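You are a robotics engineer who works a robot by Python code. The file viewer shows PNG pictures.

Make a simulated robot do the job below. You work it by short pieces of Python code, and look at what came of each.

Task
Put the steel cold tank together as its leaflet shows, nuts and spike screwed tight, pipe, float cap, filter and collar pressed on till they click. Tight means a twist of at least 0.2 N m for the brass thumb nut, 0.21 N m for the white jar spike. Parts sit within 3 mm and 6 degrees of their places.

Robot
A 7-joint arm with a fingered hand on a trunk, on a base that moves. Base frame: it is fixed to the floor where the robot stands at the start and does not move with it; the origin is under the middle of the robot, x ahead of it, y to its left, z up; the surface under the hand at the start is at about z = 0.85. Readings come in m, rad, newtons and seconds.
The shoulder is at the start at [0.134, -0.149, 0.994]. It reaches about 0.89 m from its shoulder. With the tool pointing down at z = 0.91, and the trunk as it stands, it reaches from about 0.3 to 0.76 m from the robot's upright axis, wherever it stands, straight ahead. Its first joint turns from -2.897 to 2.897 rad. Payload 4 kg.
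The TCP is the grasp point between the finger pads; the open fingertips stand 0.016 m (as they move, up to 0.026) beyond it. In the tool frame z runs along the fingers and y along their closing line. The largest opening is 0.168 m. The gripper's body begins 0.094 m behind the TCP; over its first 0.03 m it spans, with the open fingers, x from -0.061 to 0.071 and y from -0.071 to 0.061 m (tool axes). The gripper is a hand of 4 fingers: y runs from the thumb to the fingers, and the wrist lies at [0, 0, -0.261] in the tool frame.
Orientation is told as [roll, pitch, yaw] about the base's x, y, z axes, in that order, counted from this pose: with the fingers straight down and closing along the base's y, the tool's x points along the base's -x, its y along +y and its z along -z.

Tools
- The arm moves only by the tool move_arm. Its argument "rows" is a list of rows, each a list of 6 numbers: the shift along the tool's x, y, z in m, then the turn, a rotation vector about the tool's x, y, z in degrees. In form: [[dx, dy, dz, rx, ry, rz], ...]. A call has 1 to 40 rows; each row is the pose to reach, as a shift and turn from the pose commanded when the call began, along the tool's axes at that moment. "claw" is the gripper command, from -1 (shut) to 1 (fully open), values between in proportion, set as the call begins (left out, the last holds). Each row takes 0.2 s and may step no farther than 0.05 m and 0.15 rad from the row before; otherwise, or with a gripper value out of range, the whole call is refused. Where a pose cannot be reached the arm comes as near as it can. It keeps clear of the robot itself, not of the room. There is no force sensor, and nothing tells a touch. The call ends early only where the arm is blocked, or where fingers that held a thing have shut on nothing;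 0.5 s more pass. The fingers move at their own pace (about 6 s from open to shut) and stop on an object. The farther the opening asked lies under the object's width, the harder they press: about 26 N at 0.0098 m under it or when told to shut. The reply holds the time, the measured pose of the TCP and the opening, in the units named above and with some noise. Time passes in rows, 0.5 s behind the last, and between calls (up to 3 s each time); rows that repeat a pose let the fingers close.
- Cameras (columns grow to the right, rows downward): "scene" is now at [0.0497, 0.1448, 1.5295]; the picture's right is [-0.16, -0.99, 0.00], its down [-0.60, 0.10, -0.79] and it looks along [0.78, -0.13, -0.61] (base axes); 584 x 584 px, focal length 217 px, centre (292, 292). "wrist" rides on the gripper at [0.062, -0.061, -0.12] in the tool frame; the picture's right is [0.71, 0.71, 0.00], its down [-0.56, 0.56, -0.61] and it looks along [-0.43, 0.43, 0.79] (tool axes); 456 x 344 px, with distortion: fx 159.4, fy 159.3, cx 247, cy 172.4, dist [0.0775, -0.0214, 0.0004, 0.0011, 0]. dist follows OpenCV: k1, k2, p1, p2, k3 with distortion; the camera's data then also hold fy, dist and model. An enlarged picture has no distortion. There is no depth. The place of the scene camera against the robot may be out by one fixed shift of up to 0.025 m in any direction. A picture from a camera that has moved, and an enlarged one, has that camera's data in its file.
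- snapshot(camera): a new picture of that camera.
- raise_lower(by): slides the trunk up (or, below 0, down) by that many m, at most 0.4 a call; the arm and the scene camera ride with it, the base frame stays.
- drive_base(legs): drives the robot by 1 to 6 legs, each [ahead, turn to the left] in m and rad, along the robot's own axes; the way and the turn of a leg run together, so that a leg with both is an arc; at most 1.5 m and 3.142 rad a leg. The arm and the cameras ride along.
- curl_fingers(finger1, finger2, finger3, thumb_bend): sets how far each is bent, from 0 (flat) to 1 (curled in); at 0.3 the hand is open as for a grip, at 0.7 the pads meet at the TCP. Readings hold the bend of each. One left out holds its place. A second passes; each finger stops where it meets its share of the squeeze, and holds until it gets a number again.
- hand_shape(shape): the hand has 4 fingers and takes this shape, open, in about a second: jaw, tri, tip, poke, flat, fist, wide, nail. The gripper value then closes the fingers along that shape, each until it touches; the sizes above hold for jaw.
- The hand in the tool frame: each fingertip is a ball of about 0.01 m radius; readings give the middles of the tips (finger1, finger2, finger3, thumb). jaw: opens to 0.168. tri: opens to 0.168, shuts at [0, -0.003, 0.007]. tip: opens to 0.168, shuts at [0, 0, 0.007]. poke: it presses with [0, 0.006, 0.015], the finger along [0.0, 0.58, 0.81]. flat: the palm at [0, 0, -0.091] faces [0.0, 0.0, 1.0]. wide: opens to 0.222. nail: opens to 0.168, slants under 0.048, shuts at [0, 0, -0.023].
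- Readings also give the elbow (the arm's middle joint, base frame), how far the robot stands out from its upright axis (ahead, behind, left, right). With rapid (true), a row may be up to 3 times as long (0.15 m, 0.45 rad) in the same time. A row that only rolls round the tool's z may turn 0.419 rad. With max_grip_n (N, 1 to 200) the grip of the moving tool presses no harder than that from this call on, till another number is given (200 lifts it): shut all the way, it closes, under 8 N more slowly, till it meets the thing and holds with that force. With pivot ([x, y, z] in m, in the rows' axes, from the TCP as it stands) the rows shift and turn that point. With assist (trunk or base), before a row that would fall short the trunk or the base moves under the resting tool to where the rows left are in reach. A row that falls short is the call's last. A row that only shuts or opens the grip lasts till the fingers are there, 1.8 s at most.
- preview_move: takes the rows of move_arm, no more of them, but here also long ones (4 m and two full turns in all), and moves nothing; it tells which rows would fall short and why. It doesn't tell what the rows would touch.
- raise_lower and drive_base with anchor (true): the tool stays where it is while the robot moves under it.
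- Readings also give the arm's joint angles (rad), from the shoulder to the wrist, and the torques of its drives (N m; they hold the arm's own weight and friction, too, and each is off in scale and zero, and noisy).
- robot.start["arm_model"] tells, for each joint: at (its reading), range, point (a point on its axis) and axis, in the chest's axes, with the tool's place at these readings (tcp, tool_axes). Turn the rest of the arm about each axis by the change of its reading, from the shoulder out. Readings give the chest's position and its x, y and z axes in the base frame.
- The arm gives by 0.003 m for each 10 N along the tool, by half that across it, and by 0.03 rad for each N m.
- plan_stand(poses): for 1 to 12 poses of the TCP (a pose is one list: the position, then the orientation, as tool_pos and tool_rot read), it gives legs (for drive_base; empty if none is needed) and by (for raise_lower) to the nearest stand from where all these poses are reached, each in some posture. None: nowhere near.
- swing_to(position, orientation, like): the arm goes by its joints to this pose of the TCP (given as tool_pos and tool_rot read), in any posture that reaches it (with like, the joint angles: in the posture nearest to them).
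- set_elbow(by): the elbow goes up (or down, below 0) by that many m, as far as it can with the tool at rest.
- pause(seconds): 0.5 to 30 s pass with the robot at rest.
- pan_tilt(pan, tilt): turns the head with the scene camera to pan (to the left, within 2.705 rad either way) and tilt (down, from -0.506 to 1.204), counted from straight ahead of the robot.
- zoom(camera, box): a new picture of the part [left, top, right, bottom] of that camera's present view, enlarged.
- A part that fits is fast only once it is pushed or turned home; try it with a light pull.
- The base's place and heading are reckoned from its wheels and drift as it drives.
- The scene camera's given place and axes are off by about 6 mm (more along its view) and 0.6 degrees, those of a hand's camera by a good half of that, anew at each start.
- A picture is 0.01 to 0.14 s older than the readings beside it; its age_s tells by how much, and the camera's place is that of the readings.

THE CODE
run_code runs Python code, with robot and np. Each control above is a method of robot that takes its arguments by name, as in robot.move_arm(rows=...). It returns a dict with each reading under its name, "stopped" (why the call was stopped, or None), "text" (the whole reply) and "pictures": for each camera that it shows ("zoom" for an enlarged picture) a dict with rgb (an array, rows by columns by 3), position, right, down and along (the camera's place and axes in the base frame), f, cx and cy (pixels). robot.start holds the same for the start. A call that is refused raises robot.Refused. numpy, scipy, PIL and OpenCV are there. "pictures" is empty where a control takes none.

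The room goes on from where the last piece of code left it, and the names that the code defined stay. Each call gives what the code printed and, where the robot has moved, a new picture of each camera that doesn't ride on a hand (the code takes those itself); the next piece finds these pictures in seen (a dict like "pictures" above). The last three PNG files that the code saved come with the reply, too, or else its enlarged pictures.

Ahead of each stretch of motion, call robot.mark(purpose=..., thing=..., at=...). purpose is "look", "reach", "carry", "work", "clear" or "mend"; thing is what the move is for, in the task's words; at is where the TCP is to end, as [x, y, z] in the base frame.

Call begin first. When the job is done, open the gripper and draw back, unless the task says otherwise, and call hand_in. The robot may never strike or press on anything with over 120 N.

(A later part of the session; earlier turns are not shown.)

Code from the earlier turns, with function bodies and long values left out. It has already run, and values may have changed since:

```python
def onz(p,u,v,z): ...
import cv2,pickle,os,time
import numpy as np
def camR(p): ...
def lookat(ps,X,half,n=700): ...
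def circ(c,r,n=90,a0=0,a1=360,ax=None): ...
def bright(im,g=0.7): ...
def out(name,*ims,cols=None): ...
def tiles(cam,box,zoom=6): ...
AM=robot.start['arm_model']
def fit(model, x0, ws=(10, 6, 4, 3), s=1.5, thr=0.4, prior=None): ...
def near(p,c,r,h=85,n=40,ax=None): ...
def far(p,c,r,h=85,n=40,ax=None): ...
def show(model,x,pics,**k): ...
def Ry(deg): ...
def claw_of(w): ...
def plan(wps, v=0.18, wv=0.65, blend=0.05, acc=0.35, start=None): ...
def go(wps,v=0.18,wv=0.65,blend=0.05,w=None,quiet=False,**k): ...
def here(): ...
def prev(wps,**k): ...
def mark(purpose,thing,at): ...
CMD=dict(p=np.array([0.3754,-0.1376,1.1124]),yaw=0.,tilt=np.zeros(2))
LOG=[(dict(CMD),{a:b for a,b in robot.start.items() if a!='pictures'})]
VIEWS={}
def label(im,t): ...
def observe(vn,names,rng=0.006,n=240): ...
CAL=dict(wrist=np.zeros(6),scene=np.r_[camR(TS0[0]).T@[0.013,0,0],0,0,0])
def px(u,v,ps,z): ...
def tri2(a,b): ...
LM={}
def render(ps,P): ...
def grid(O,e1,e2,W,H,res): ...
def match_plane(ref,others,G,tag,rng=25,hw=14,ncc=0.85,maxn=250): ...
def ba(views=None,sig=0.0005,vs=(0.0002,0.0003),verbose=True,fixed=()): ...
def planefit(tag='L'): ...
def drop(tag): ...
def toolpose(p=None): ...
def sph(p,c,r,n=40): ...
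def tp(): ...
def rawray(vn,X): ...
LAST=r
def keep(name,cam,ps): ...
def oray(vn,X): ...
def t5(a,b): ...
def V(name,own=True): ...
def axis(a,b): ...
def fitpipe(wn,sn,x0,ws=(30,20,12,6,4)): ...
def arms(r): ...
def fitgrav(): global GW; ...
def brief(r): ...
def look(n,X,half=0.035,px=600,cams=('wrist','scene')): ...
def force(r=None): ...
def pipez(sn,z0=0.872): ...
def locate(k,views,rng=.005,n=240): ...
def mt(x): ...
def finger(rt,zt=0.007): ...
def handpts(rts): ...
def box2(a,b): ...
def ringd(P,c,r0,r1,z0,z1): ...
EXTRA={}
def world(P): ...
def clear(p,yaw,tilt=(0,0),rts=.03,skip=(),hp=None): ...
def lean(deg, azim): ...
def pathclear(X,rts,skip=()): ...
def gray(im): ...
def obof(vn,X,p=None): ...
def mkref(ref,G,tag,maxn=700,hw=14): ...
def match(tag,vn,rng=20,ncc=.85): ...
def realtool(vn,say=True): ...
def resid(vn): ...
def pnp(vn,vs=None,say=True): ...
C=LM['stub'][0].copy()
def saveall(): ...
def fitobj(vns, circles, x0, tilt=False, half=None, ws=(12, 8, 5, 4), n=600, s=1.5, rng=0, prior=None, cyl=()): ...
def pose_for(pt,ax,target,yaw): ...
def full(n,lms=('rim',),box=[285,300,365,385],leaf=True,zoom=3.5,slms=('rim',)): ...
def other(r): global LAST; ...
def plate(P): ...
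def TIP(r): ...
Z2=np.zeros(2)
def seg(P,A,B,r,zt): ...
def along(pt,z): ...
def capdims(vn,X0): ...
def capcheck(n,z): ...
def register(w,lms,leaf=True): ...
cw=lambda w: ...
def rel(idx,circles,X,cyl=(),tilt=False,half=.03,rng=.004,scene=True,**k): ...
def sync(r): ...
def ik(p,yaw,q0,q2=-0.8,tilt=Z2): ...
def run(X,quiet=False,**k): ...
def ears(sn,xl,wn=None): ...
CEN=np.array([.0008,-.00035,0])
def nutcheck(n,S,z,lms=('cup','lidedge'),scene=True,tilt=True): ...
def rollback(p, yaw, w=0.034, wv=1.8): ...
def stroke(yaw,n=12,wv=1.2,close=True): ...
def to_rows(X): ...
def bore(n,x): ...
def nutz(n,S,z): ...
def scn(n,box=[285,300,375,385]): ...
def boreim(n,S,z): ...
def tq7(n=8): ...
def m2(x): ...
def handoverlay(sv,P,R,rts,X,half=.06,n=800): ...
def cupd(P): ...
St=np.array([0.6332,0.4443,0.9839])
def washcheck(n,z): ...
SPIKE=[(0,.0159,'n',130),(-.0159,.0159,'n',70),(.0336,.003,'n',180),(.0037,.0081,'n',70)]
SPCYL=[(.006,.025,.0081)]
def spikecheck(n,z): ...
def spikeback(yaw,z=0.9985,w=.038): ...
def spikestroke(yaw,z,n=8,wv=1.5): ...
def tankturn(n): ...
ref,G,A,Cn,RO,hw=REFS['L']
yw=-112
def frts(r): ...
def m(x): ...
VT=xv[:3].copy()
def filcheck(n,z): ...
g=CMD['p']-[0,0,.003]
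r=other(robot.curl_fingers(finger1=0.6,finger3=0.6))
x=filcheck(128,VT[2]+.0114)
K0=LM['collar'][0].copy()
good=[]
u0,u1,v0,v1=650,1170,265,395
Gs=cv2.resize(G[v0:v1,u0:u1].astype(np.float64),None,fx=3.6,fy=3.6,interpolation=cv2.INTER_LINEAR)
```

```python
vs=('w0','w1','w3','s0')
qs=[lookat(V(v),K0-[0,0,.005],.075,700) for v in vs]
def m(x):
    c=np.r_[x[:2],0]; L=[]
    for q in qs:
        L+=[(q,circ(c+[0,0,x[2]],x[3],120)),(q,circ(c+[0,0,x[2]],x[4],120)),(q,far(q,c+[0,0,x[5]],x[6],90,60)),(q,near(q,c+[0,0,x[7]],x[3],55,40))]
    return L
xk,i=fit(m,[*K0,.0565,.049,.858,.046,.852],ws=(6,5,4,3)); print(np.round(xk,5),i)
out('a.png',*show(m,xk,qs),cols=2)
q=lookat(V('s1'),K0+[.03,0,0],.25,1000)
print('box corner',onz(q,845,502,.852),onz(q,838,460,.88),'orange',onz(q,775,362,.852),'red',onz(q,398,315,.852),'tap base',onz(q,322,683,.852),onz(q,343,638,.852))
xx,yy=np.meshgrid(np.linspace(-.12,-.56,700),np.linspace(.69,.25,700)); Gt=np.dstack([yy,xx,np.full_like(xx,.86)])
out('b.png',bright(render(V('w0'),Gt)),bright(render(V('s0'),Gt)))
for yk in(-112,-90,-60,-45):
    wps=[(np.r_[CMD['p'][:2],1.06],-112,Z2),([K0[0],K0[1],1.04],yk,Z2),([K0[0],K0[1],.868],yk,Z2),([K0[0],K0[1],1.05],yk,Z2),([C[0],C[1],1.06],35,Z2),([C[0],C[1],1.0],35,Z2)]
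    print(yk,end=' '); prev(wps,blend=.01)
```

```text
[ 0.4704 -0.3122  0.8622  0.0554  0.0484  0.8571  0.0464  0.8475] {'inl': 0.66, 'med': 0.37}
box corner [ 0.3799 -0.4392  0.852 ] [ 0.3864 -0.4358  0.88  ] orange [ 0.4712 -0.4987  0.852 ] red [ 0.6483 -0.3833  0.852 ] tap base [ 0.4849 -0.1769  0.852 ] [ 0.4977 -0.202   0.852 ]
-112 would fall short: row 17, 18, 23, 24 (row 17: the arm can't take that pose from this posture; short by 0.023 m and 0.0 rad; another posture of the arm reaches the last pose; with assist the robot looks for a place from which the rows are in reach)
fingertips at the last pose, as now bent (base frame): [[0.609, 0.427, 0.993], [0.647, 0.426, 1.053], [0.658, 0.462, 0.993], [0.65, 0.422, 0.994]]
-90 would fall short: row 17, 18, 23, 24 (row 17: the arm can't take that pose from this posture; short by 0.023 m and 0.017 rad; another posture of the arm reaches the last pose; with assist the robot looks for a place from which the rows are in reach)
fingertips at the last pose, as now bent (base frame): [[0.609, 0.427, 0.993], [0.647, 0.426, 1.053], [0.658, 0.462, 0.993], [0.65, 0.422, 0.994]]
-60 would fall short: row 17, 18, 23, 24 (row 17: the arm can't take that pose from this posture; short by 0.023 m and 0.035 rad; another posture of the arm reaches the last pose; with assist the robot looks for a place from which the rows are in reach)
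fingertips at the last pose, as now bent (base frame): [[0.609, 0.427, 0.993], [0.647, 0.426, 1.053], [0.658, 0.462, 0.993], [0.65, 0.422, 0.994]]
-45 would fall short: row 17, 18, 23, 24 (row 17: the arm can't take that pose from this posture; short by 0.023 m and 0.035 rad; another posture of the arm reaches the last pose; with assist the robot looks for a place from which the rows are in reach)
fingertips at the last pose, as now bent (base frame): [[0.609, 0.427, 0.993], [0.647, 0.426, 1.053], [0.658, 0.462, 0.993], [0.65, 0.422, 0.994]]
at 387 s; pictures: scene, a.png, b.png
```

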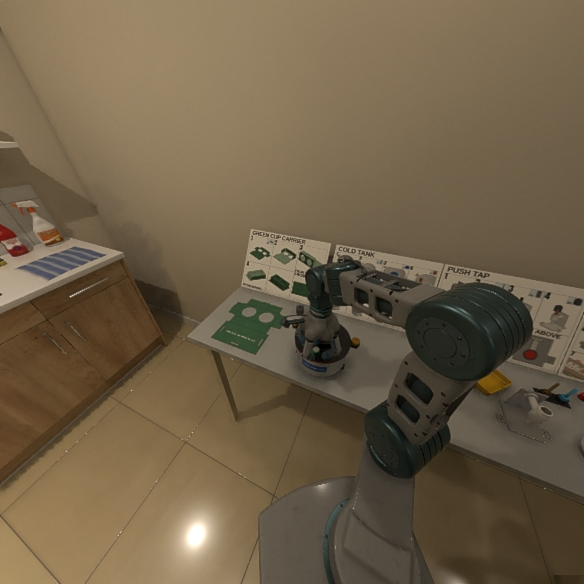

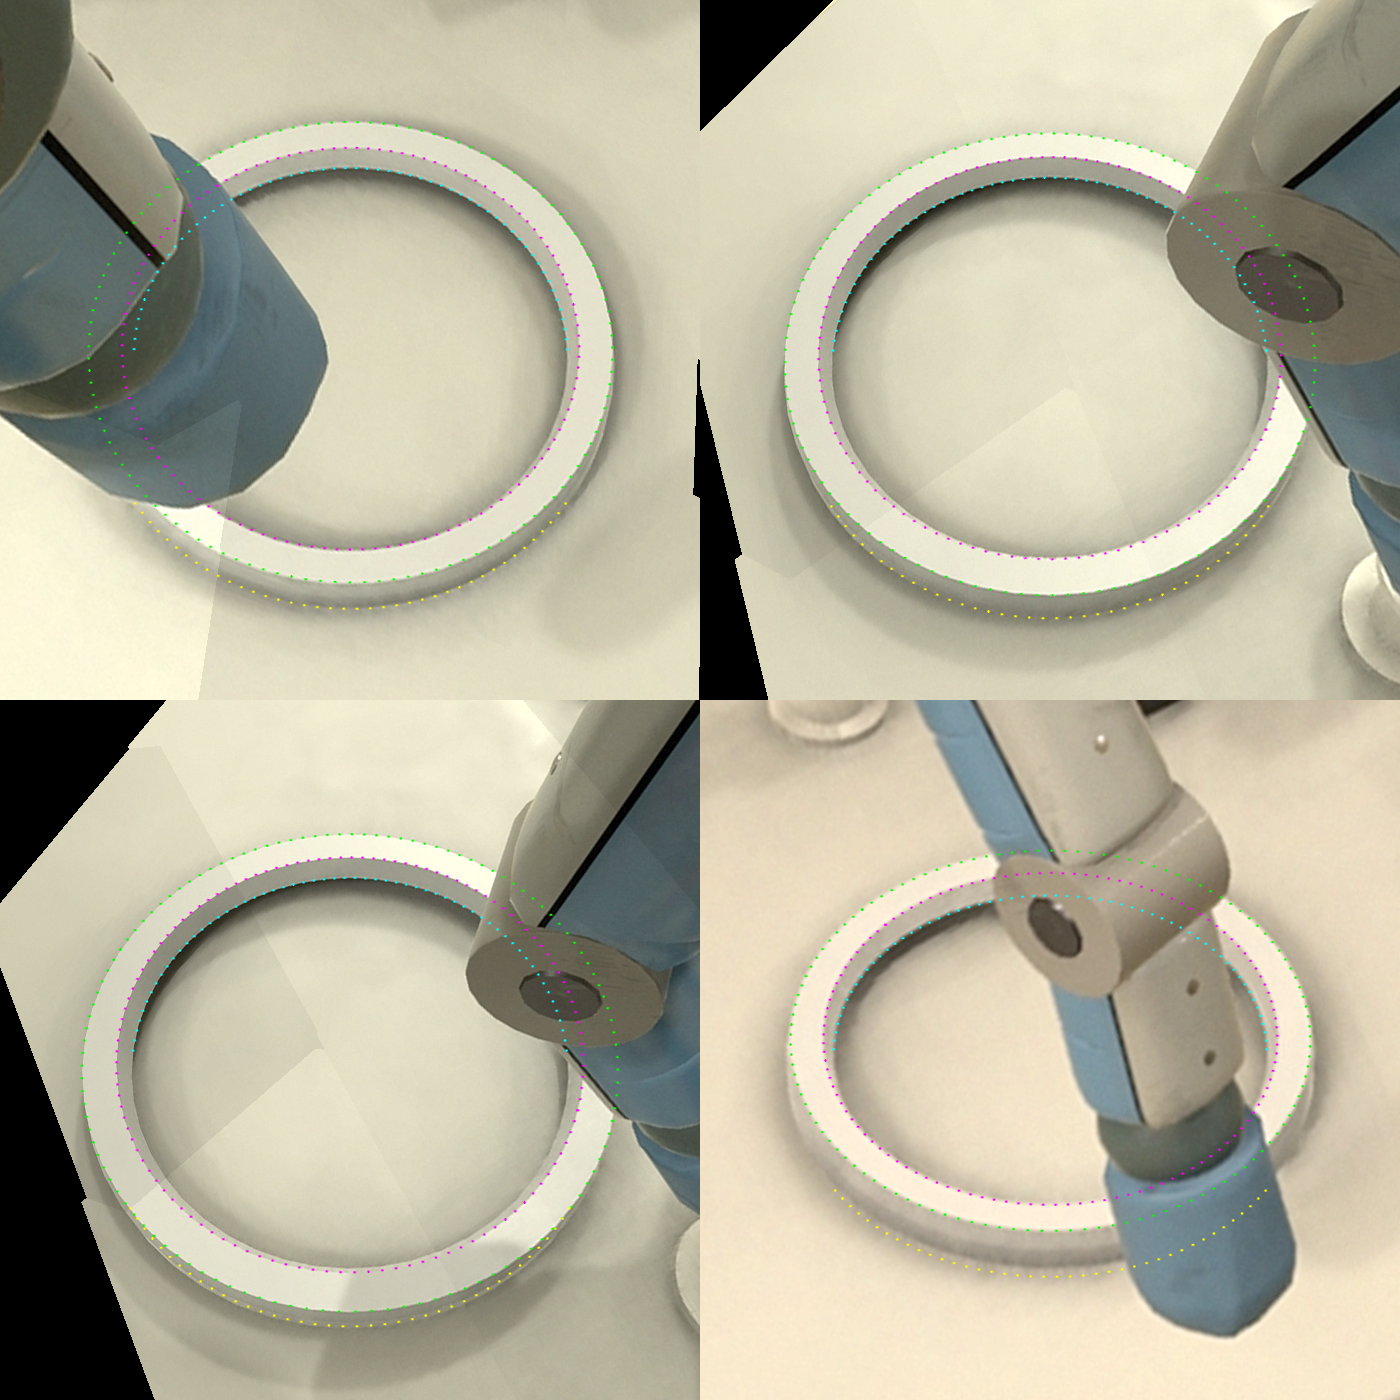

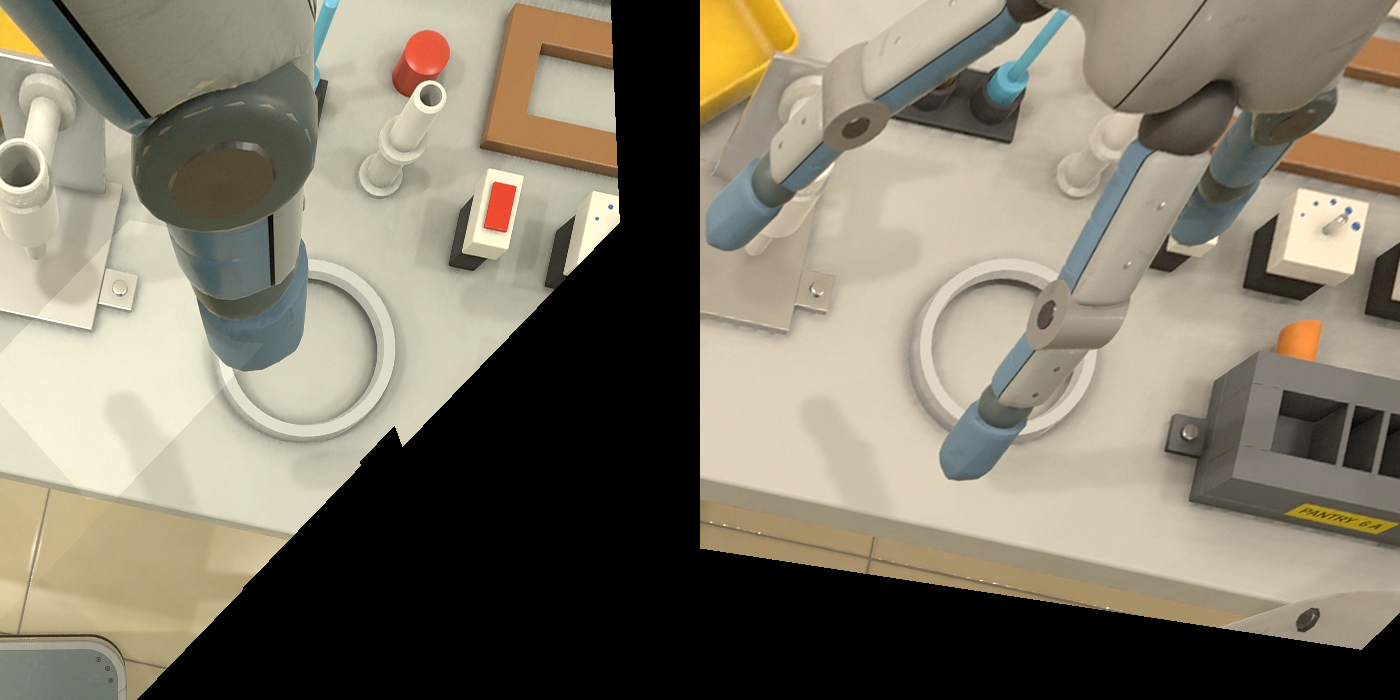

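```python
K0=np.array([0.4704,-0.3122,0.8622]); LM['collar']=(K0.copy(),[.0554,.0484])
COL=[(0,.0554,'n',180),(0,.0484,'n',180),(-.0051,.0464,'f',80)]
EXTRA['module']=lambda P:ringd(P,(.545,-.42),-1,.03,.85,.89)
EXTRA['box']=lambda P:box2(box2(abs(P[:,0]-.42)-.05,P[:,1]+.43),P[:,2]-.89)
for yk in(-112,-90,-70,-50):
    there=[(np.r_[CMD['p'][:2],1.05],-112,Z2),([0.49,0.12,1.03],(yk-112)/2,Z2),([0.435,-0.16,0.985],yk,Z2),([K0[0]+.002,K0[1]-.006,0.94],yk,Z2),([K0[0]+.002,K0[1]-.006,.868],yk,Z2)]
    back=[([K0[0]+.002,K0[1]-.006,0.94],yk,Z2),([0.435,-0.16,0.99],yk+20,Z2),([0.53,0.15,1.06],0,Z2),([C[0],C[1],1.065],35,Z2),([C[0],C[1],1.0],35,Z2)]
    print(yk,end=' '); prev(there+back,blend=.03)
    X=plan(there,blend=.04); print(len(X),pathclear(X[4:],.072),pathclear(X[4:],.094),pathclear(plan(there+back,blend=.03)[len(X):-4],.063))
    try: print(np.round(ik(np.array([K0[0],K0[1],.868]),yk,[1.2,-.8,0,2,0,1.1,-2.5],q2=-0.5),2))
    except Exception as e: print(e)
print(AM['range'])
for c,r in LOG:
    if 40<r['time']<86: print(np.round(c['p'],3),round(c['yaw'],1),r['time'],r['joint angles'],r['stopped'])
```

```text
-112 every row is in reach
fingertips at the last pose, as now bent (base frame): [[0.609, 0.427, 0.993], [0.647, 0.426, 1.053], [0.658, 0.462, 0.993], [0.65, 0.422, 0.994]]
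28 (23.0, 'tap', 'dist0', [0.451, -0.229, 0.965]) (9.7, 'tap', 'dist0', [0.454, -0.24, 0.962]) (25.6, 'tap', 'dist1', [0.44, -0.166, 0.988])
[ 1.89 -0.5   1.15  0.62 -0.    1.38 -0.64]
-90 every row is in reach
fingertips at the last pose, as now bent (base frame): [[0.609, 0.427, 0.993], [0.647, 0.426, 1.053], [0.658, 0.462, 0.993], [0.65, 0.422, 0.994]]
28 (19.0, 'tap', 'dist1', [0.441, -0.172, 0.981]) (9.9, 'box', 'dist2', [0.472, -0.318, 0.868]) (20.6, 'tap', 'dist1', [0.441, -0.179, 0.984])
[ 1.89 -0.5   1.15  0.62 -0.    1.38 -1.03]
-70 every row is in reach
fingertips at the last pose, as now bent (base frame): [[0.609, 0.427, 0.993], [0.647, 0.426, 1.053], [0.658, 0.462, 0.993], [0.65, 0.422, 0.994]]
28 (13.1, 'tap', 'dist1', [0.444, -0.195, 0.975]) (4.6, 'module', 'dist2', [0.472, -0.318, 0.868]) (17.9, 'tap', 'dist1', [0.446, -0.205, 0.976])
[ 1.89 -0.5   1.15  0.62 -0.    1.38 -1.38]
-50 every row is in reach
fingertips at the last pose, as now bent (base frame): [[0.609, 0.427, 0.993], [0.647, 0.426, 1.053], [0.658, 0.462, 0.993], [0.65, 0.422, 0.994]]
28 (9.6, 'tap', 'dist1', [0.446, -0.206, 0.972]) (-5.5, 'module', 'dist2', [0.472, -0.318, 0.868]) (20.9, 'tap', 'dist1', [0.448, -0.216, 0.972])
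[ 1.89 -0.5   1.15  0.62 -0.    1.38 -1.73]
[[-2.86234, 2.86234], [-2.35619, 2.35619], [-1.46608, 2.05949], [0.03491, 2.56563], [-1.46608, 1.46608], [-2.00713, 2.00713], [-3.00197, 3.00197]]
[0.634 0.444 0.961] 46.0 40.7 [0.885, -1.072, 0.23, 1.817, -0.087, 1.08, -1.738] None
[0.635 0.445 0.948] 46.0 42.2 [0.883, -1.084, 0.248, 1.841, -0.058, 1.033, -1.751] None
[0.635 0.445 0.925] 46.0 43.7 [0.887, -1.086, 0.29, 1.873, -0.052, 0.962, -1.759] None
[0.635 0.445 0.922] 46.0 44.6 [0.887, -1.087, 0.29, 1.876, -0.051, 0.955, -1.758] None
[0.635 0.445 0.922] 46.0 45.7 [0.887, -1.089, 0.291, 1.878, -0.049, 0.953, -1.758] None
[0.6   0.35  1.035] 40.0 48.0 [1.054, -1.147, -0.009, 1.854, 0.01, 1.297, -1.819] None
[0.6   0.35  1.035] 40.0 48.9 [1.052, -1.147, -0.009, 1.854, 0.012, 1.297, -1.819] None
[ 0.476 -0.076  0.922] 0.0 54.5 [1.78, -0.695, 0.229, 1.967, -0.003, 0.949, -2.281] None
[ 0.477 -0.08   0.879] 0.0 56.1 [1.772, -0.686, 0.337, 1.99, 0.005, 0.812, -2.297] None
[ 0.477 -0.08   0.879] 0.0 57.6 [1.772, -0.686, 0.337, 1.991, 0.005, 0.812, -2.297] None
[0.646 0.499 0.992] 77.7 63.2 [0.815, -1.129, 0.339, 1.559, -0.009, 1.251, -2.241] None
[0.647 0.499 0.955] 77.7 65.1 [0.831, -1.141, 0.387, 1.616, -0.009, 1.147, -2.246] None
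[0.647 0.499 0.955] 77.7 66.4 [0.831, -1.141, 0.387, 1.616, -0.007, 1.145, -2.246] None
[ 0.632 -0.207  0.915] 28.0 72.5 [1.607, -0.442, 1.199, 0.354, -0.391, 1.587, -2.471] None
[ 0.634 -0.207  0.871] 28.0 74.3 [1.637, -0.48, 1.365, 0.194, -0.431, 1.583, -2.423] None
[ 0.633 -0.207  0.871] 28.0 75.0 [1.648, -0.49, 1.365, 0.192, -0.438, 1.583, -2.416] None
[ 0.633 -0.207  0.869] 28.0 75.7 [1.641, -0.483, 1.372, 0.187, -0.436, 1.583, -2.419] None
[ 0.633 -0.207  0.868] 28.0 77.6 [1.648, -0.489, 1.374, 0.183, -0.44, 1.583, -2.416] None
[0.647 0.5   0.98 ] 77.7 84.1 [1.435, -1.689, 0.92, 0.653, -0.621, 1.566, -1.686] None
[0.647 0.499 0.963] 77.7 85.5 [1.513, -1.778, 1.028, 0.51, -0.581, 1.611, -1.716] None
at 387 s; pictures: scene
```

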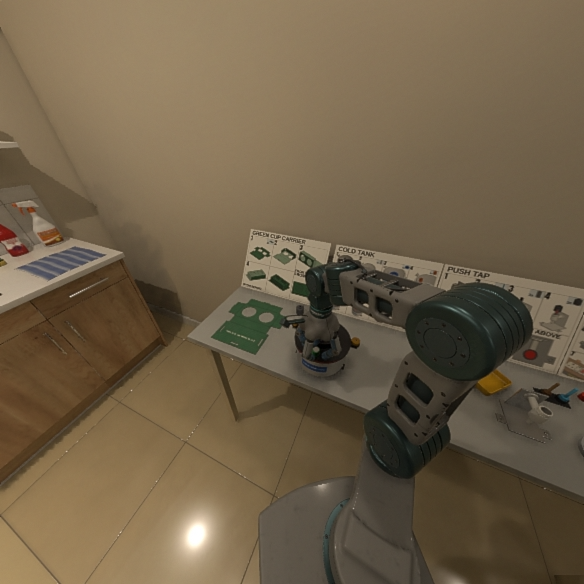

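```python
yk=-112; pre=np.array([K0[0]+.002,K0[1]-.0062,0.895]); up=np.r_[CMD['p'][:2],1.045]
there=[([0.47,0.12,1.025],yk,Z2),([0.385,-0.13,0.95],yk,Z2),([0.42,-0.27,0.912],yk,Z2),(pre,yk,Z2)]
back=[(pre-[0,0,.027],yk,Z2),(pre,yk,Z2),([0.42,-0.27,0.912],yk,Z2),([0.385,-0.13,0.96],yk,Z2),([0.50,0.14,1.055],-125,Z2),([C[0],C[1],1.065],-140,Z2),([C[0],C[1],1.0],-140,Z2)]
prev([(up,yk,Z2)]+there+back,blend=.03)
X=plan(there,v=.17,blend=.07,start=dict(p=up,yaw=yk,tilt=Z2)); print(len(X),pathclear(X,.074),pathclear(plan([(up,yk,Z2)]),frts(LAST),skip=('lid',)))
assert pathclear(X,.074)[0]>5
mark('clear','green filter',up)
r=go([(up,yk,Z2)],v=.12)
mark('reach','grey collar',pre)
r=run(X,claw=claw_of(.128)); print(r['shape'],r['fingertips'])
keep('w129','wrist',tiles('wrist',[0,0,456,344],3.5))
p=VIEWS['w129']['ps'][0]; P,R=toolpose(p); CAL[('view','w129')]=np.r_[camR(p).T@(pre+[-.002,.0062,0]-P),0,0,0]
x,i1=fitobj(['w129'],COL,K0,half=.085,rng=.008,n=900); P,R=realtool('w129'); off=x[:3]-P-R@CEN; print('world off',np.round(off*1e3,2))
out('a.png',*i1)
```

```text
every row is in reach
fingertips at the last pose, as now bent (base frame): [[0.657, 0.464, 0.993], [0.619, 0.462, 1.053], [0.611, 0.425, 0.993], [0.616, 0.466, 0.994]]
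28 (8.9, 'spike', 'dist1', [0.562, 0.452, 1.045]) (6.4, 'filter', 'dist3', [0.564, 0.459, 0.991])
t 387.9 stop None cmd [0.5642 0.4587 1.045 ] -112.0 err mm [-0.7 -0.4  1.2] rot [  -0.06    0.11 -112.24] gap 0.0263 Fup [0.8 0.4]
  q [0.618, -0.942, -0.14, 1.95, -0.009, 1.332, 1.086] tq [-0.38, 0.22, -6.6, -6.4, 0.14, 0.09, 0.09] chest [0.1274, 0.2968, 1.0761]
t 393.8 stop None cmd [ 0.4724 -0.3184  0.895 ] -112.0 err mm [ 0.2  0.8 -0.5] rot [  -0.11    0.11 -112.07] gap 0.1276 Fup [-0.4  0.5]
  q [1.621, -0.147, 1.044, 0.721, 0.002, 1.379, -0.726] tq [0.79, -0.43, -19.07, -6.4, 0.14, 0.04, 0.07] chest [0.1277, 0.2963, 1.0764]
jaw [[0.0738, -0.0002, 0.0072], [0.0002, 0.0728, 0.0069], [-0.0734, -0.0005, 0.007], [-0.0001, -0.0729, 0.0063]]
['w129'] fit [ 0.4708 -0.3142  0.8623] tilt [] {'inl': 0.97, 'med': 0.17}
w129 real [ 0.4704 -0.3122  0.895 ] real-cmd [-2.   6.2  0. ] real-read [-2.2  5.4  0.5] rot err deg [ 0.16  0.19 -0.03]
world off [  0.46  -2.9  -32.69]
at 394 s; pictures: scene, a.png
```

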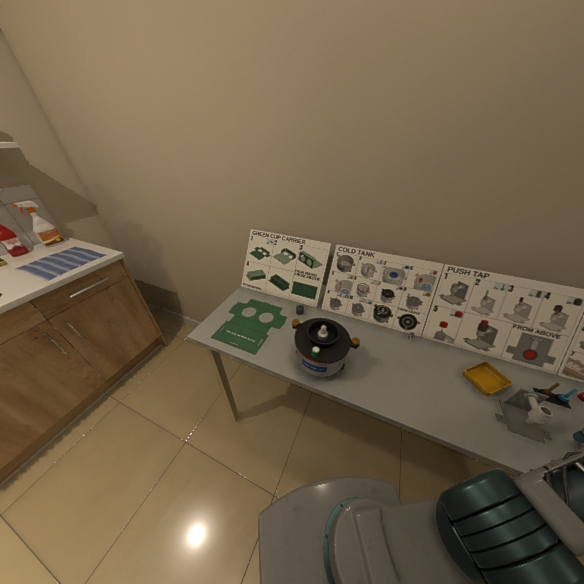

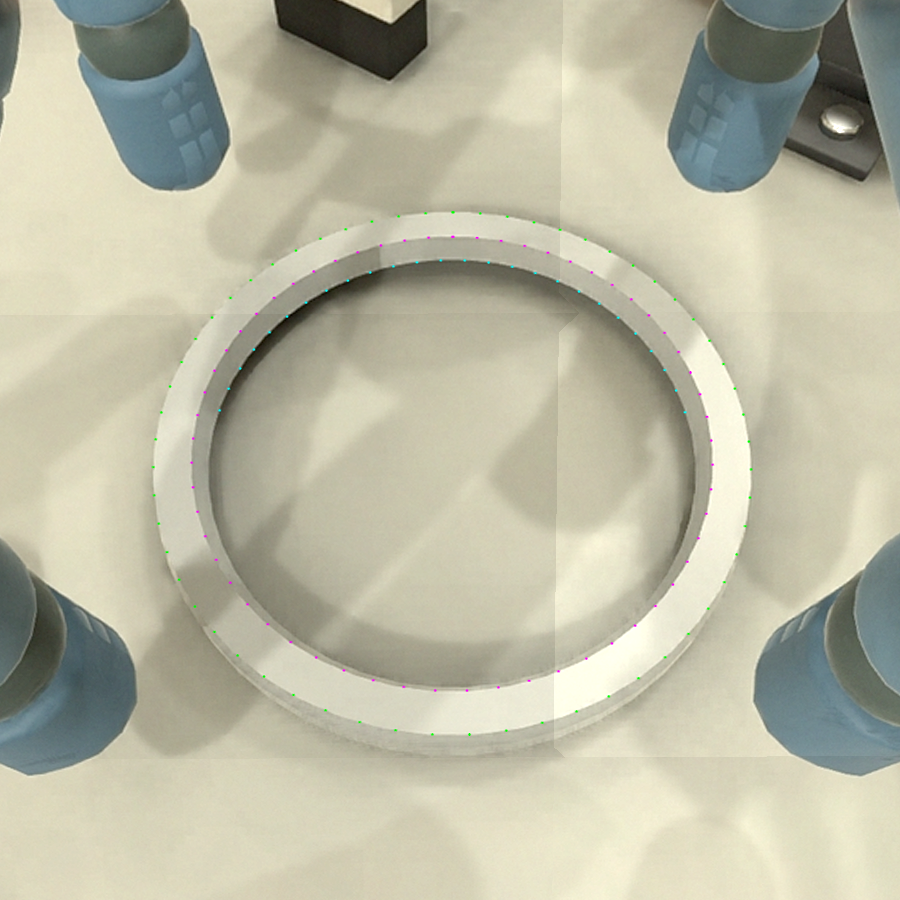

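```python
keep('s129','scene',tiles('scene',[280,300,375,392])); CAL[('view','s129')]=CAL[('view','s6')]
g=CMD['p']+[0.0004,-0.0027,-0.0268]
mark('reach','grey collar',g)
r=go([(g,yk,Z2)],v=.05,claw=claw_of(.119)); print(r['fingertips'])
BIAS=np.array([-.0024,.0082,0])
pt,ax,x,ims=rel(130,COL,K0,half=.085,scene=False,n=800); out('a.png',*ims,bright(lookat(V('s129'),np.r_[C[:2],.95],.15,800)['rgb']))
```

```text
t 395.1 stop None cmd [ 0.4728 -0.3211  0.8682] -112.0 err mm [-1.3 -0.2  0.5] rot [   0.      0.   -112.13] gap 0.1179 Fup [ 0.3 -0.6]
  q [1.618, -0.14, 1.093, 0.726, 0.002, 1.323, -0.73] tq [-0.52, 0.33, -18.9, -6.67, 0.14, 0.15, 0.09] chest [0.1274, 0.2966, 1.0764]
[[0.0684, 0.0009, 0.0064], [-0.0001, 0.0696, 0.0065], [-0.0697, 0.0006, 0.0071], [0.0001, -0.0686, 0.0072]]
['w130'] fit [ 0.4707 -0.3111  0.8619] tilt [] {'inl': 0.99, 'med': 0.16}
in tool mm [ 1.77 -0.43  6.27] axis deg [0.13 0.01] world off [ 0.29  0.94 -6.27]
at 395 s; pictures: scene, a.png
```

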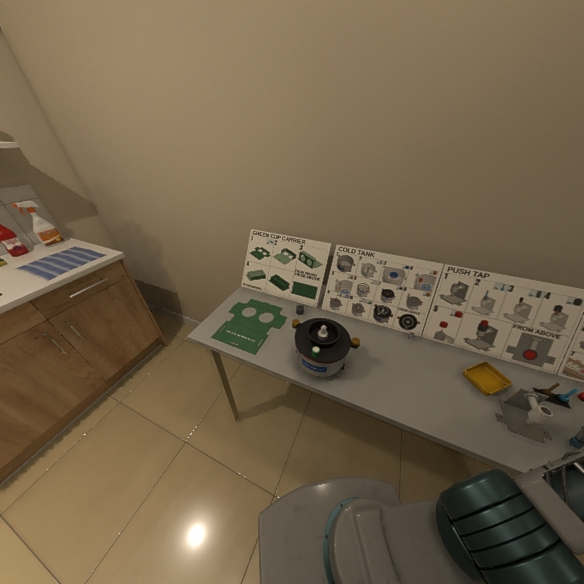

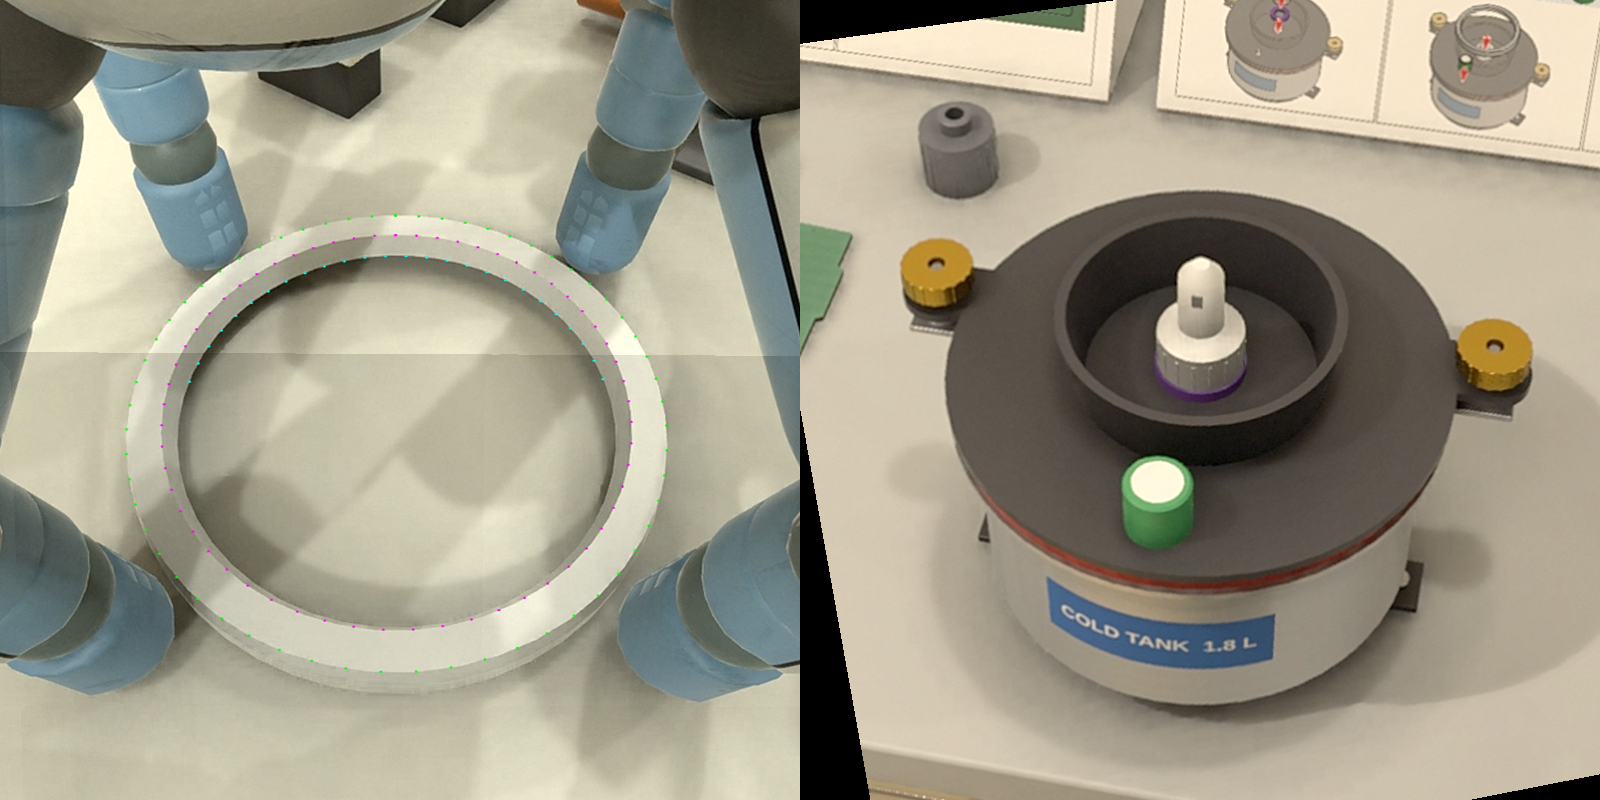

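```python
g2=CMD['p']+[0.0002,0.0006,-0.0008]
mark('reach','grey collar',g2)
r=run(np.array([np.r_[g2,np.radians(yk),0,0]]*7),claw=-1,max_grip_n=6); print(r['fingertips'])
pt,ax,x,ims=rel(131,COL,K0,half=.085,scene=False,n=800,tilt=True); out('a.png',*ims)
```

```text
t 397.2 stop None cmd [ 0.473  -0.3205  0.8674] -112.0 err mm [-1.3 -0.5  0.9] rot [   0.      0.   -112.13] gap 0.107 Fup [1.2 1.2]
  q [1.618, -0.14, 1.091, 0.73, 0.0, 1.319, -0.728] tq [0.04, 0.07, -18.4, -6.16, 0.11, 0.06, 0.1] chest [0.1274, 0.2966, 1.0764]
[[0.0631, 0.0, 0.0068], [-0.0006, 0.0639, 0.0074], [-0.063, -0.0005, 0.0075], [-0.0008, -0.0628, 0.0071]]
['w131'] fit [ 0.4711 -0.3114  0.8617] tilt [-0.07 -0.02] {'inl': 0.93, 'med': 0.12}
in tool mm [1.03 0.06 5.75] axis deg [ 0.1  -0.01] world off [ 0.47  0.07 -5.75]
at 397 s; pictures: scene, a.png
```

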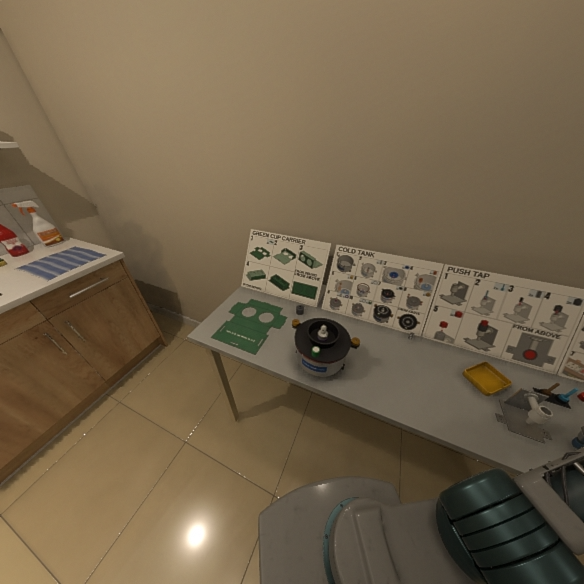

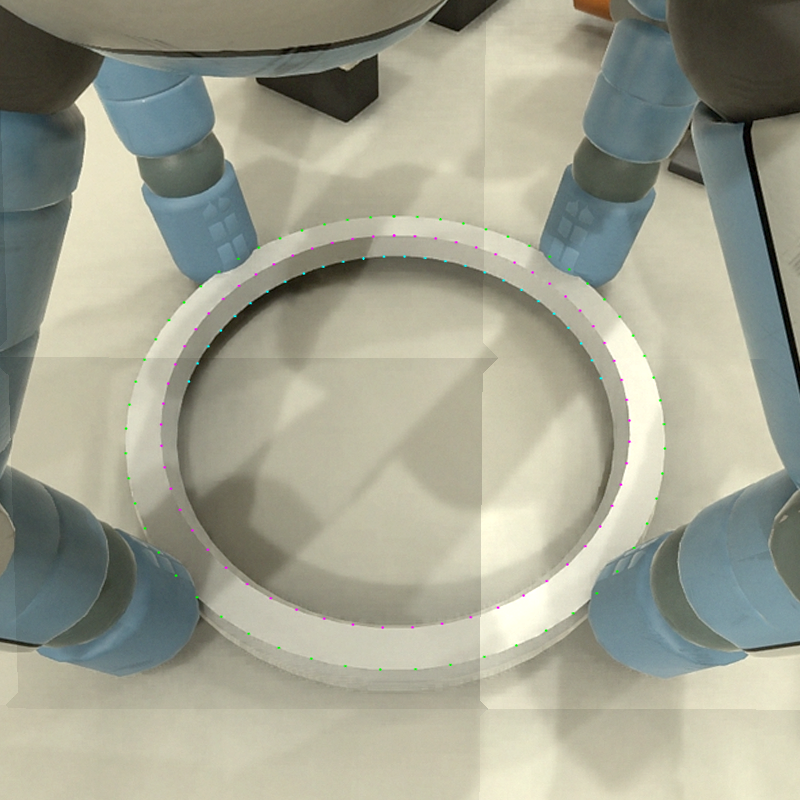

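```python
CU=LM['cup'][0].copy(); yw=-140
tgt=CU+[0,0,.0102+.0045]-Ry(yw)@pt-np.array([-.002,.0012,0])
mark('carry','grey collar',tgt)
r=go([(CMD['p']+[0,0,.022],yk,Z2)],v=.06); print(r['fingertips'])
pt,ax,x,ims=rel(132,COL,K0+[0,0,.021],half=.085,scene=False,n=800,tilt=True)
assert pt[2]<.008 and np.abs(ax[:2]).max()<.04
back=[([0.42,-0.27,0.915],yk,Z2),([0.385,-0.13,0.965],yk,Z2),([0.50,0.14,1.06],-125,Z2),(np.r_[tgt[:2],1.068],yw,Z2),(tgt,yw,Z2)]
X=plan(back,v=.16,blend=.02); print(tgt,len(X),pathclear(X,.063))
def ringclear(X):
    Y=np.vstack([np.linspace(a,b,5) for a,b in zip(X[:-1],X[1:])]); o=[]
    for y in Y:
        Pp=np.vstack([circ(y[:3]-[0,0,.016],rr,48) for rr in(.0464,.0556)]); o.append(min((round(float(d.min())*1e3,1),k) for k,d in world(Pp).items() if k!='cup'))
    return min(o)
print(ringclear(X)); assert ringclear(X)[0]>8
r=run(X); print(r['fingertips'])
LM['filtop']=(np.r_[VT[:2],.9899],[.009])
def colcheck(n,z):
    ims=full(n,lms=('lidedge','nutRtop','spikeb','spiketip'),slms=('lidedge','nutRtop','nutLtop','filtop'),box=[280,300,375,392])
    x1,i1=fitobj(['w%d'%n],COL,[CU[0],CU[1],z],tilt=True,half=.08,rng=.004,n=800); P,R=realtool('w%d'%n,False); print('wrist only: off',np.round((x1[:3]-CU)*1e3,2),'in tool',np.round(R.T@(x1[:3]-P)*1e3,2))
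    x,i2=fitobj(['w%d'%n,'s%d'%n],COL,x1,tilt=True,half=.08,n=800); print('both: off',np.round((x[:3]-CU)*1e3,2),'in tool',np.round(R.T@(x[:3]-P)*1e3,2))
    xs,_=fitobj(['w%d'%n],SPIKE,LM['spikeb'][0],half=.04,cyl=SPCYL); print('   spike check',np.round((xs[:3]-LM['spikeb'][0])*1e3,2))
    out('a.png',i2[0],cv2.resize(i2[1],(800,800)))
    return x
LM['spikeb']=(np.array([St[0],St[1],.9887]),[.0159])
x=colcheck(133,CU[2]+.0147)
```

```text
t 398.3 stop None cmd [ 0.473  -0.3205  0.8894] -112.0 err mm [ 0.9 -0.8 -0.6] rot [   0.      0.   -112.19] gap 0.107 Fup [ 0.4 -0.6]
  q [1.606, -0.126, 1.07, 0.693, 0.003, 1.377, -0.733] tq [-0.2, 0.21, -18.76, -6.7, 0.19, 0.16, 0.14] chest [0.1274, 0.2965, 1.0764]
[[0.0631, 0.0, 0.0068], [-0.0006, 0.0639, 0.0074], [-0.063, -0.0005, 0.0075], [-0.0008, -0.0628, 0.0071]]
['w132'] fit [ 0.471  -0.3114  0.8835] tilt [0.04 0.2 ] {'inl': 0.88, 'med': 0.22}
in tool mm [1.02 0.04 5.89] axis deg [ 0.17 -0.05] world off [ 0.44  0.06 -5.89]
[0.6344 0.4426 1.018 ] 31 (4.8, 'cup', 'dist1', [0.634, 0.443, 1.018])
(13.6, 'filter')
t 404.9 stop None cmd [0.6344 0.4426 1.018 ] -140.0 err mm [ 1.   0.7 -1.6] rot [  -0.17    0.11 -140.09] gap 0.1069 Fup [-0.8  0.4]
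  q [0.607, -0.754, 0.056, 1.843, -0.01, 1.241, 1.396] tq [0.47, -0.16, -9.56, -6.31, -0.04, -0.05, 0.13] chest [0.1274, 0.2967, 1.076]
[[0.0631, 0.0, 0.0068], [-0.0006, 0.0639, 0.0074], [-0.063, -0.0005, 0.0075], [-0.0008, -0.0628, 0.0071]]
leaflet 14
w133 resid mm {'lidedge': 0.03, 'nutRtop': 0.28, 'spikeb': 0.11, 'spiketip': 0.16}
w133 real [0.6326 0.4436 1.0157] real-cmd [-1.88  1.07 -2.25] real-read [-2.85  0.33 -0.69] rot err deg [ 0.36  0.06 -0.08]
s133 resid mm {'lidedge': 1.67, 'nutRtop': 0.07, 'nutLtop': 0.19, 'filtop': 0.32}
['w133'] fit [0.6334 0.4443 1.0098] tilt [ 0.26 -0.46] {'inl': 0.84, 'med': 0.19}
wrist only: off [ 0.18 -0.09 12.26] in tool [1.08 0.09 5.94]
['w133', 's133'] fit [0.6335 0.4442 1.0095] tilt [ 0.38 -0.28] {'inl': 0.65, 'med': 0.42}
both: off [ 0.2  -0.21 12.03] in tool [1.02 0.2  6.17]
['w133'] fit [0.6333 0.4447 0.9893] tilt [] {'inl': 0.63, 'med': 0.49}
   spike check [0.13 0.36 0.62]
at 405 s; pictures: scene, a.png
```

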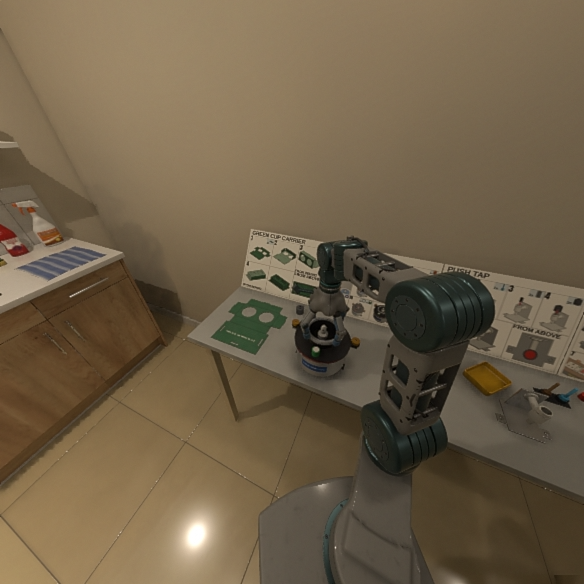

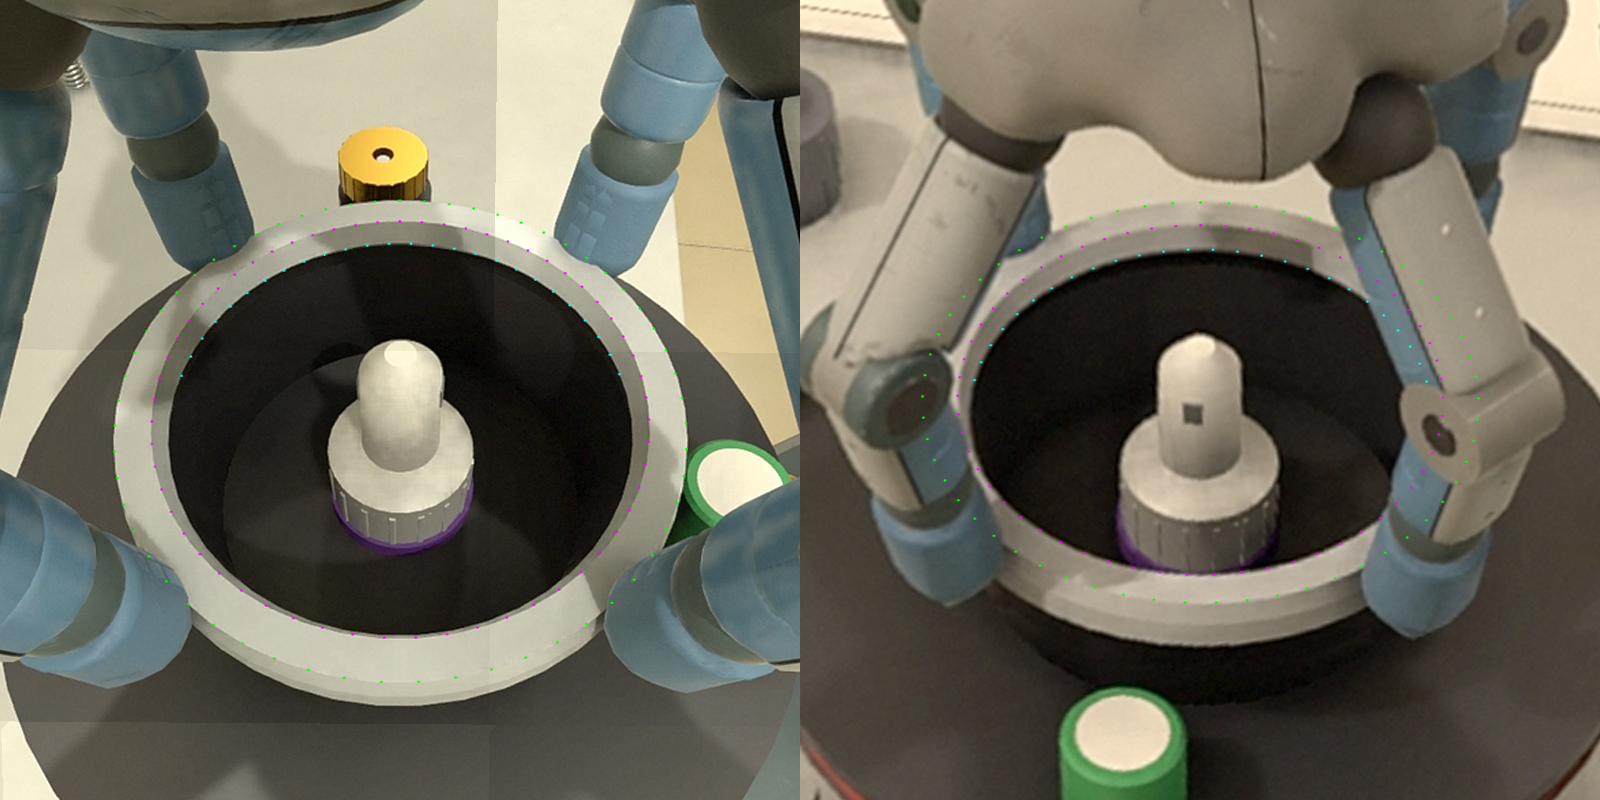

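```python
g=CMD['p']+[-.0001,.0001,-.0085]
mark('carry','grey collar',g)
r=go([(g,yw,Z2)],v=.02); print(r['fingertips'])
x=colcheck(134,CU[2]+.006)
```

```text
t 406.0 stop None cmd [0.6343 0.4427 1.0095] -140.0 err mm [ 0.2  0.9 -0.2] rot [  -0.17    0.17 -140.09] gap 0.1069 Fup [1.1 2.1]
  q [0.607, -0.756, 0.061, 1.859, -0.009, 1.22, 1.396] tq [-0.15, -0.13, -8.97, -5.78, 0.14, 0.07, 0.06] chest [0.1273, 0.2967, 1.076]
[[0.0631, 0.0, 0.0068], [-0.0006, 0.0639, 0.0074], [-0.063, -0.0005, 0.0075], [-0.0008, -0.0628, 0.0071]]
leaflet 14
w134 resid mm {'lidedge': 0.09, 'nutRtop': 0.26, 'spikeb': 0.08, 'spiketip': 0.08}
w134 real [0.6328 0.4437 1.0095] real-cmd [-1.48  1.09  0.08] real-read [-1.65  0.15  0.24] rot err deg [ 0.32 -0.07 -0.04]
s134 resid mm {'lidedge': 0.17, 'nutRtop': 0.15, 'nutLtop': 0.13, 'filtop': 0.17}
['w134'] fit [0.6337 0.4444 1.0038] tilt [ 0.04 -0.24] {'inl': 0.89, 'med': 0.16}
wrist only: off [0.46 0.05 6.3 ] in tool [1.08 0.06 5.73]
['w134', 's134'] fit [0.6338 0.4444 1.0037] tilt [ 0.17 -0.16] {'inl': 0.67, 'med': 0.35}
both: off [ 0.5  -0.01  6.2 ] in tool [1.06 0.13 5.84]
['w134'] fit [0.6333 0.4445 0.989 ] tilt [] {'inl': 0.59, 'med': 0.5}
   spike check [0.08 0.25 0.29]
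at 406 s; pictures: scene, a.png
```

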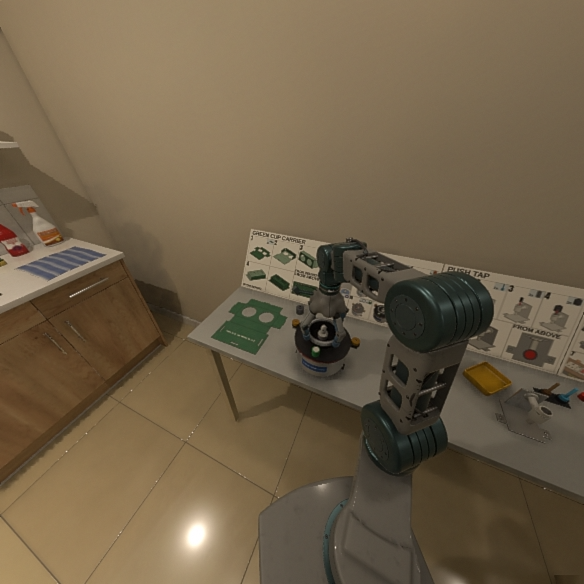

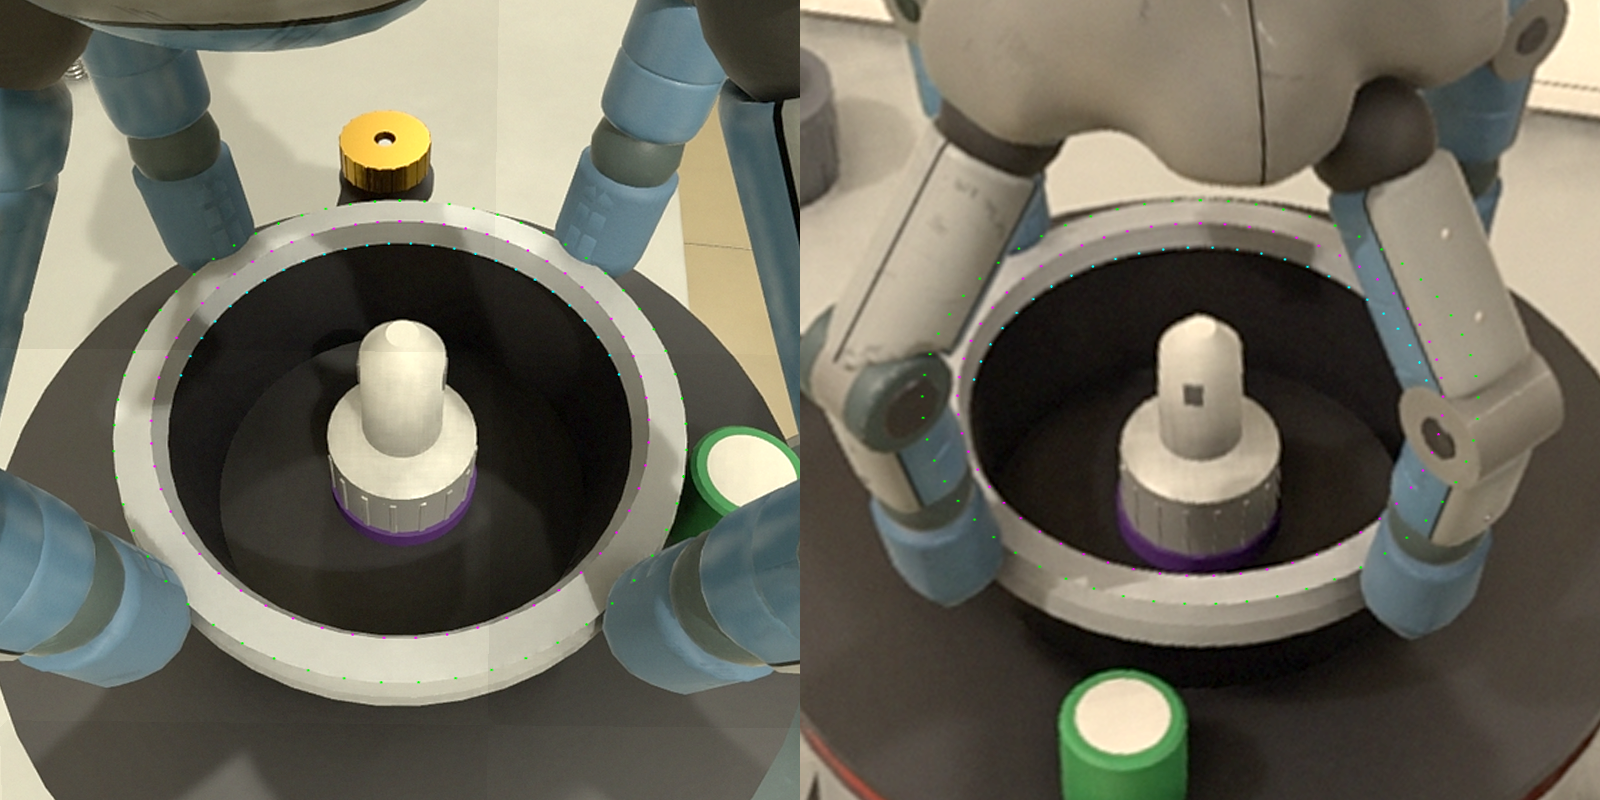

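```python
g=CMD['p']+[-.0003,0,-.007]
mark('work','grey collar',g)
r=run(np.vstack([here(),plan([(g,yw,Z2)],v=.012)]),claw=-1,max_grip_n=22); print(r['fingertips'])
x=colcheck(135,CU[2]+.0052)
```

```text
t 407.5 stop None cmd [0.634  0.4427 1.0025] -140.0 err mm [-0.1  1.   5.8] rot [   0.      0.34 -140.15] gap 0.1039 Fup [12.7 12.3]
  q [0.607, -0.759, 0.061, 1.864, -0.002, 1.213, 1.395] tq [-0.15, -0.22, -5.07, -2.9, 0.02, 0.09, 0.08] chest [0.1279, 0.297, 1.0752]
[[0.062, 0.0007, 0.0066], [-0.0002, 0.0634, 0.0068], [-0.0624, -0.0007, 0.007], [0.0001, -0.061, 0.0058]]
leaflet 14
w135 resid mm {'lidedge': 0.05, 'nutRtop': 0.33, 'spikeb': 0.09, 'spiketip': 0.13}
w135 real [0.6323 0.444  1.0087] real-cmd [-1.74  1.36  6.23] real-read [-1.61  0.31  0.39] rot err deg [ 0.34 -0.23 -0.15]
s135 resid mm {'lidedge': 0.2, 'nutRtop': 0.18, 'nutLtop': 0.31, 'filtop': 0.26}
['w135'] fit [0.6333 0.4447 1.0032] tilt [-0.03 -0.16] {'inl': 0.87, 'med': 0.17}
wrist only: off [0.04 0.28 5.67] in tool [1.15 0.16 5.52]
['w135', 's135'] fit [0.6333 0.4445 1.0029] tilt [0.07 0.05] {'inl': 0.64, 'med': 0.47}
both: off [0.05 0.13 5.39] in tool [1.05 0.29 5.8 ]
['w135'] fit [0.6333 0.4448 0.9894] tilt [] {'inl': 0.63, 'med': 0.43}
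   spike check [0.1  0.48 0.69]
at 407 s; pictures: scene, a.png
```

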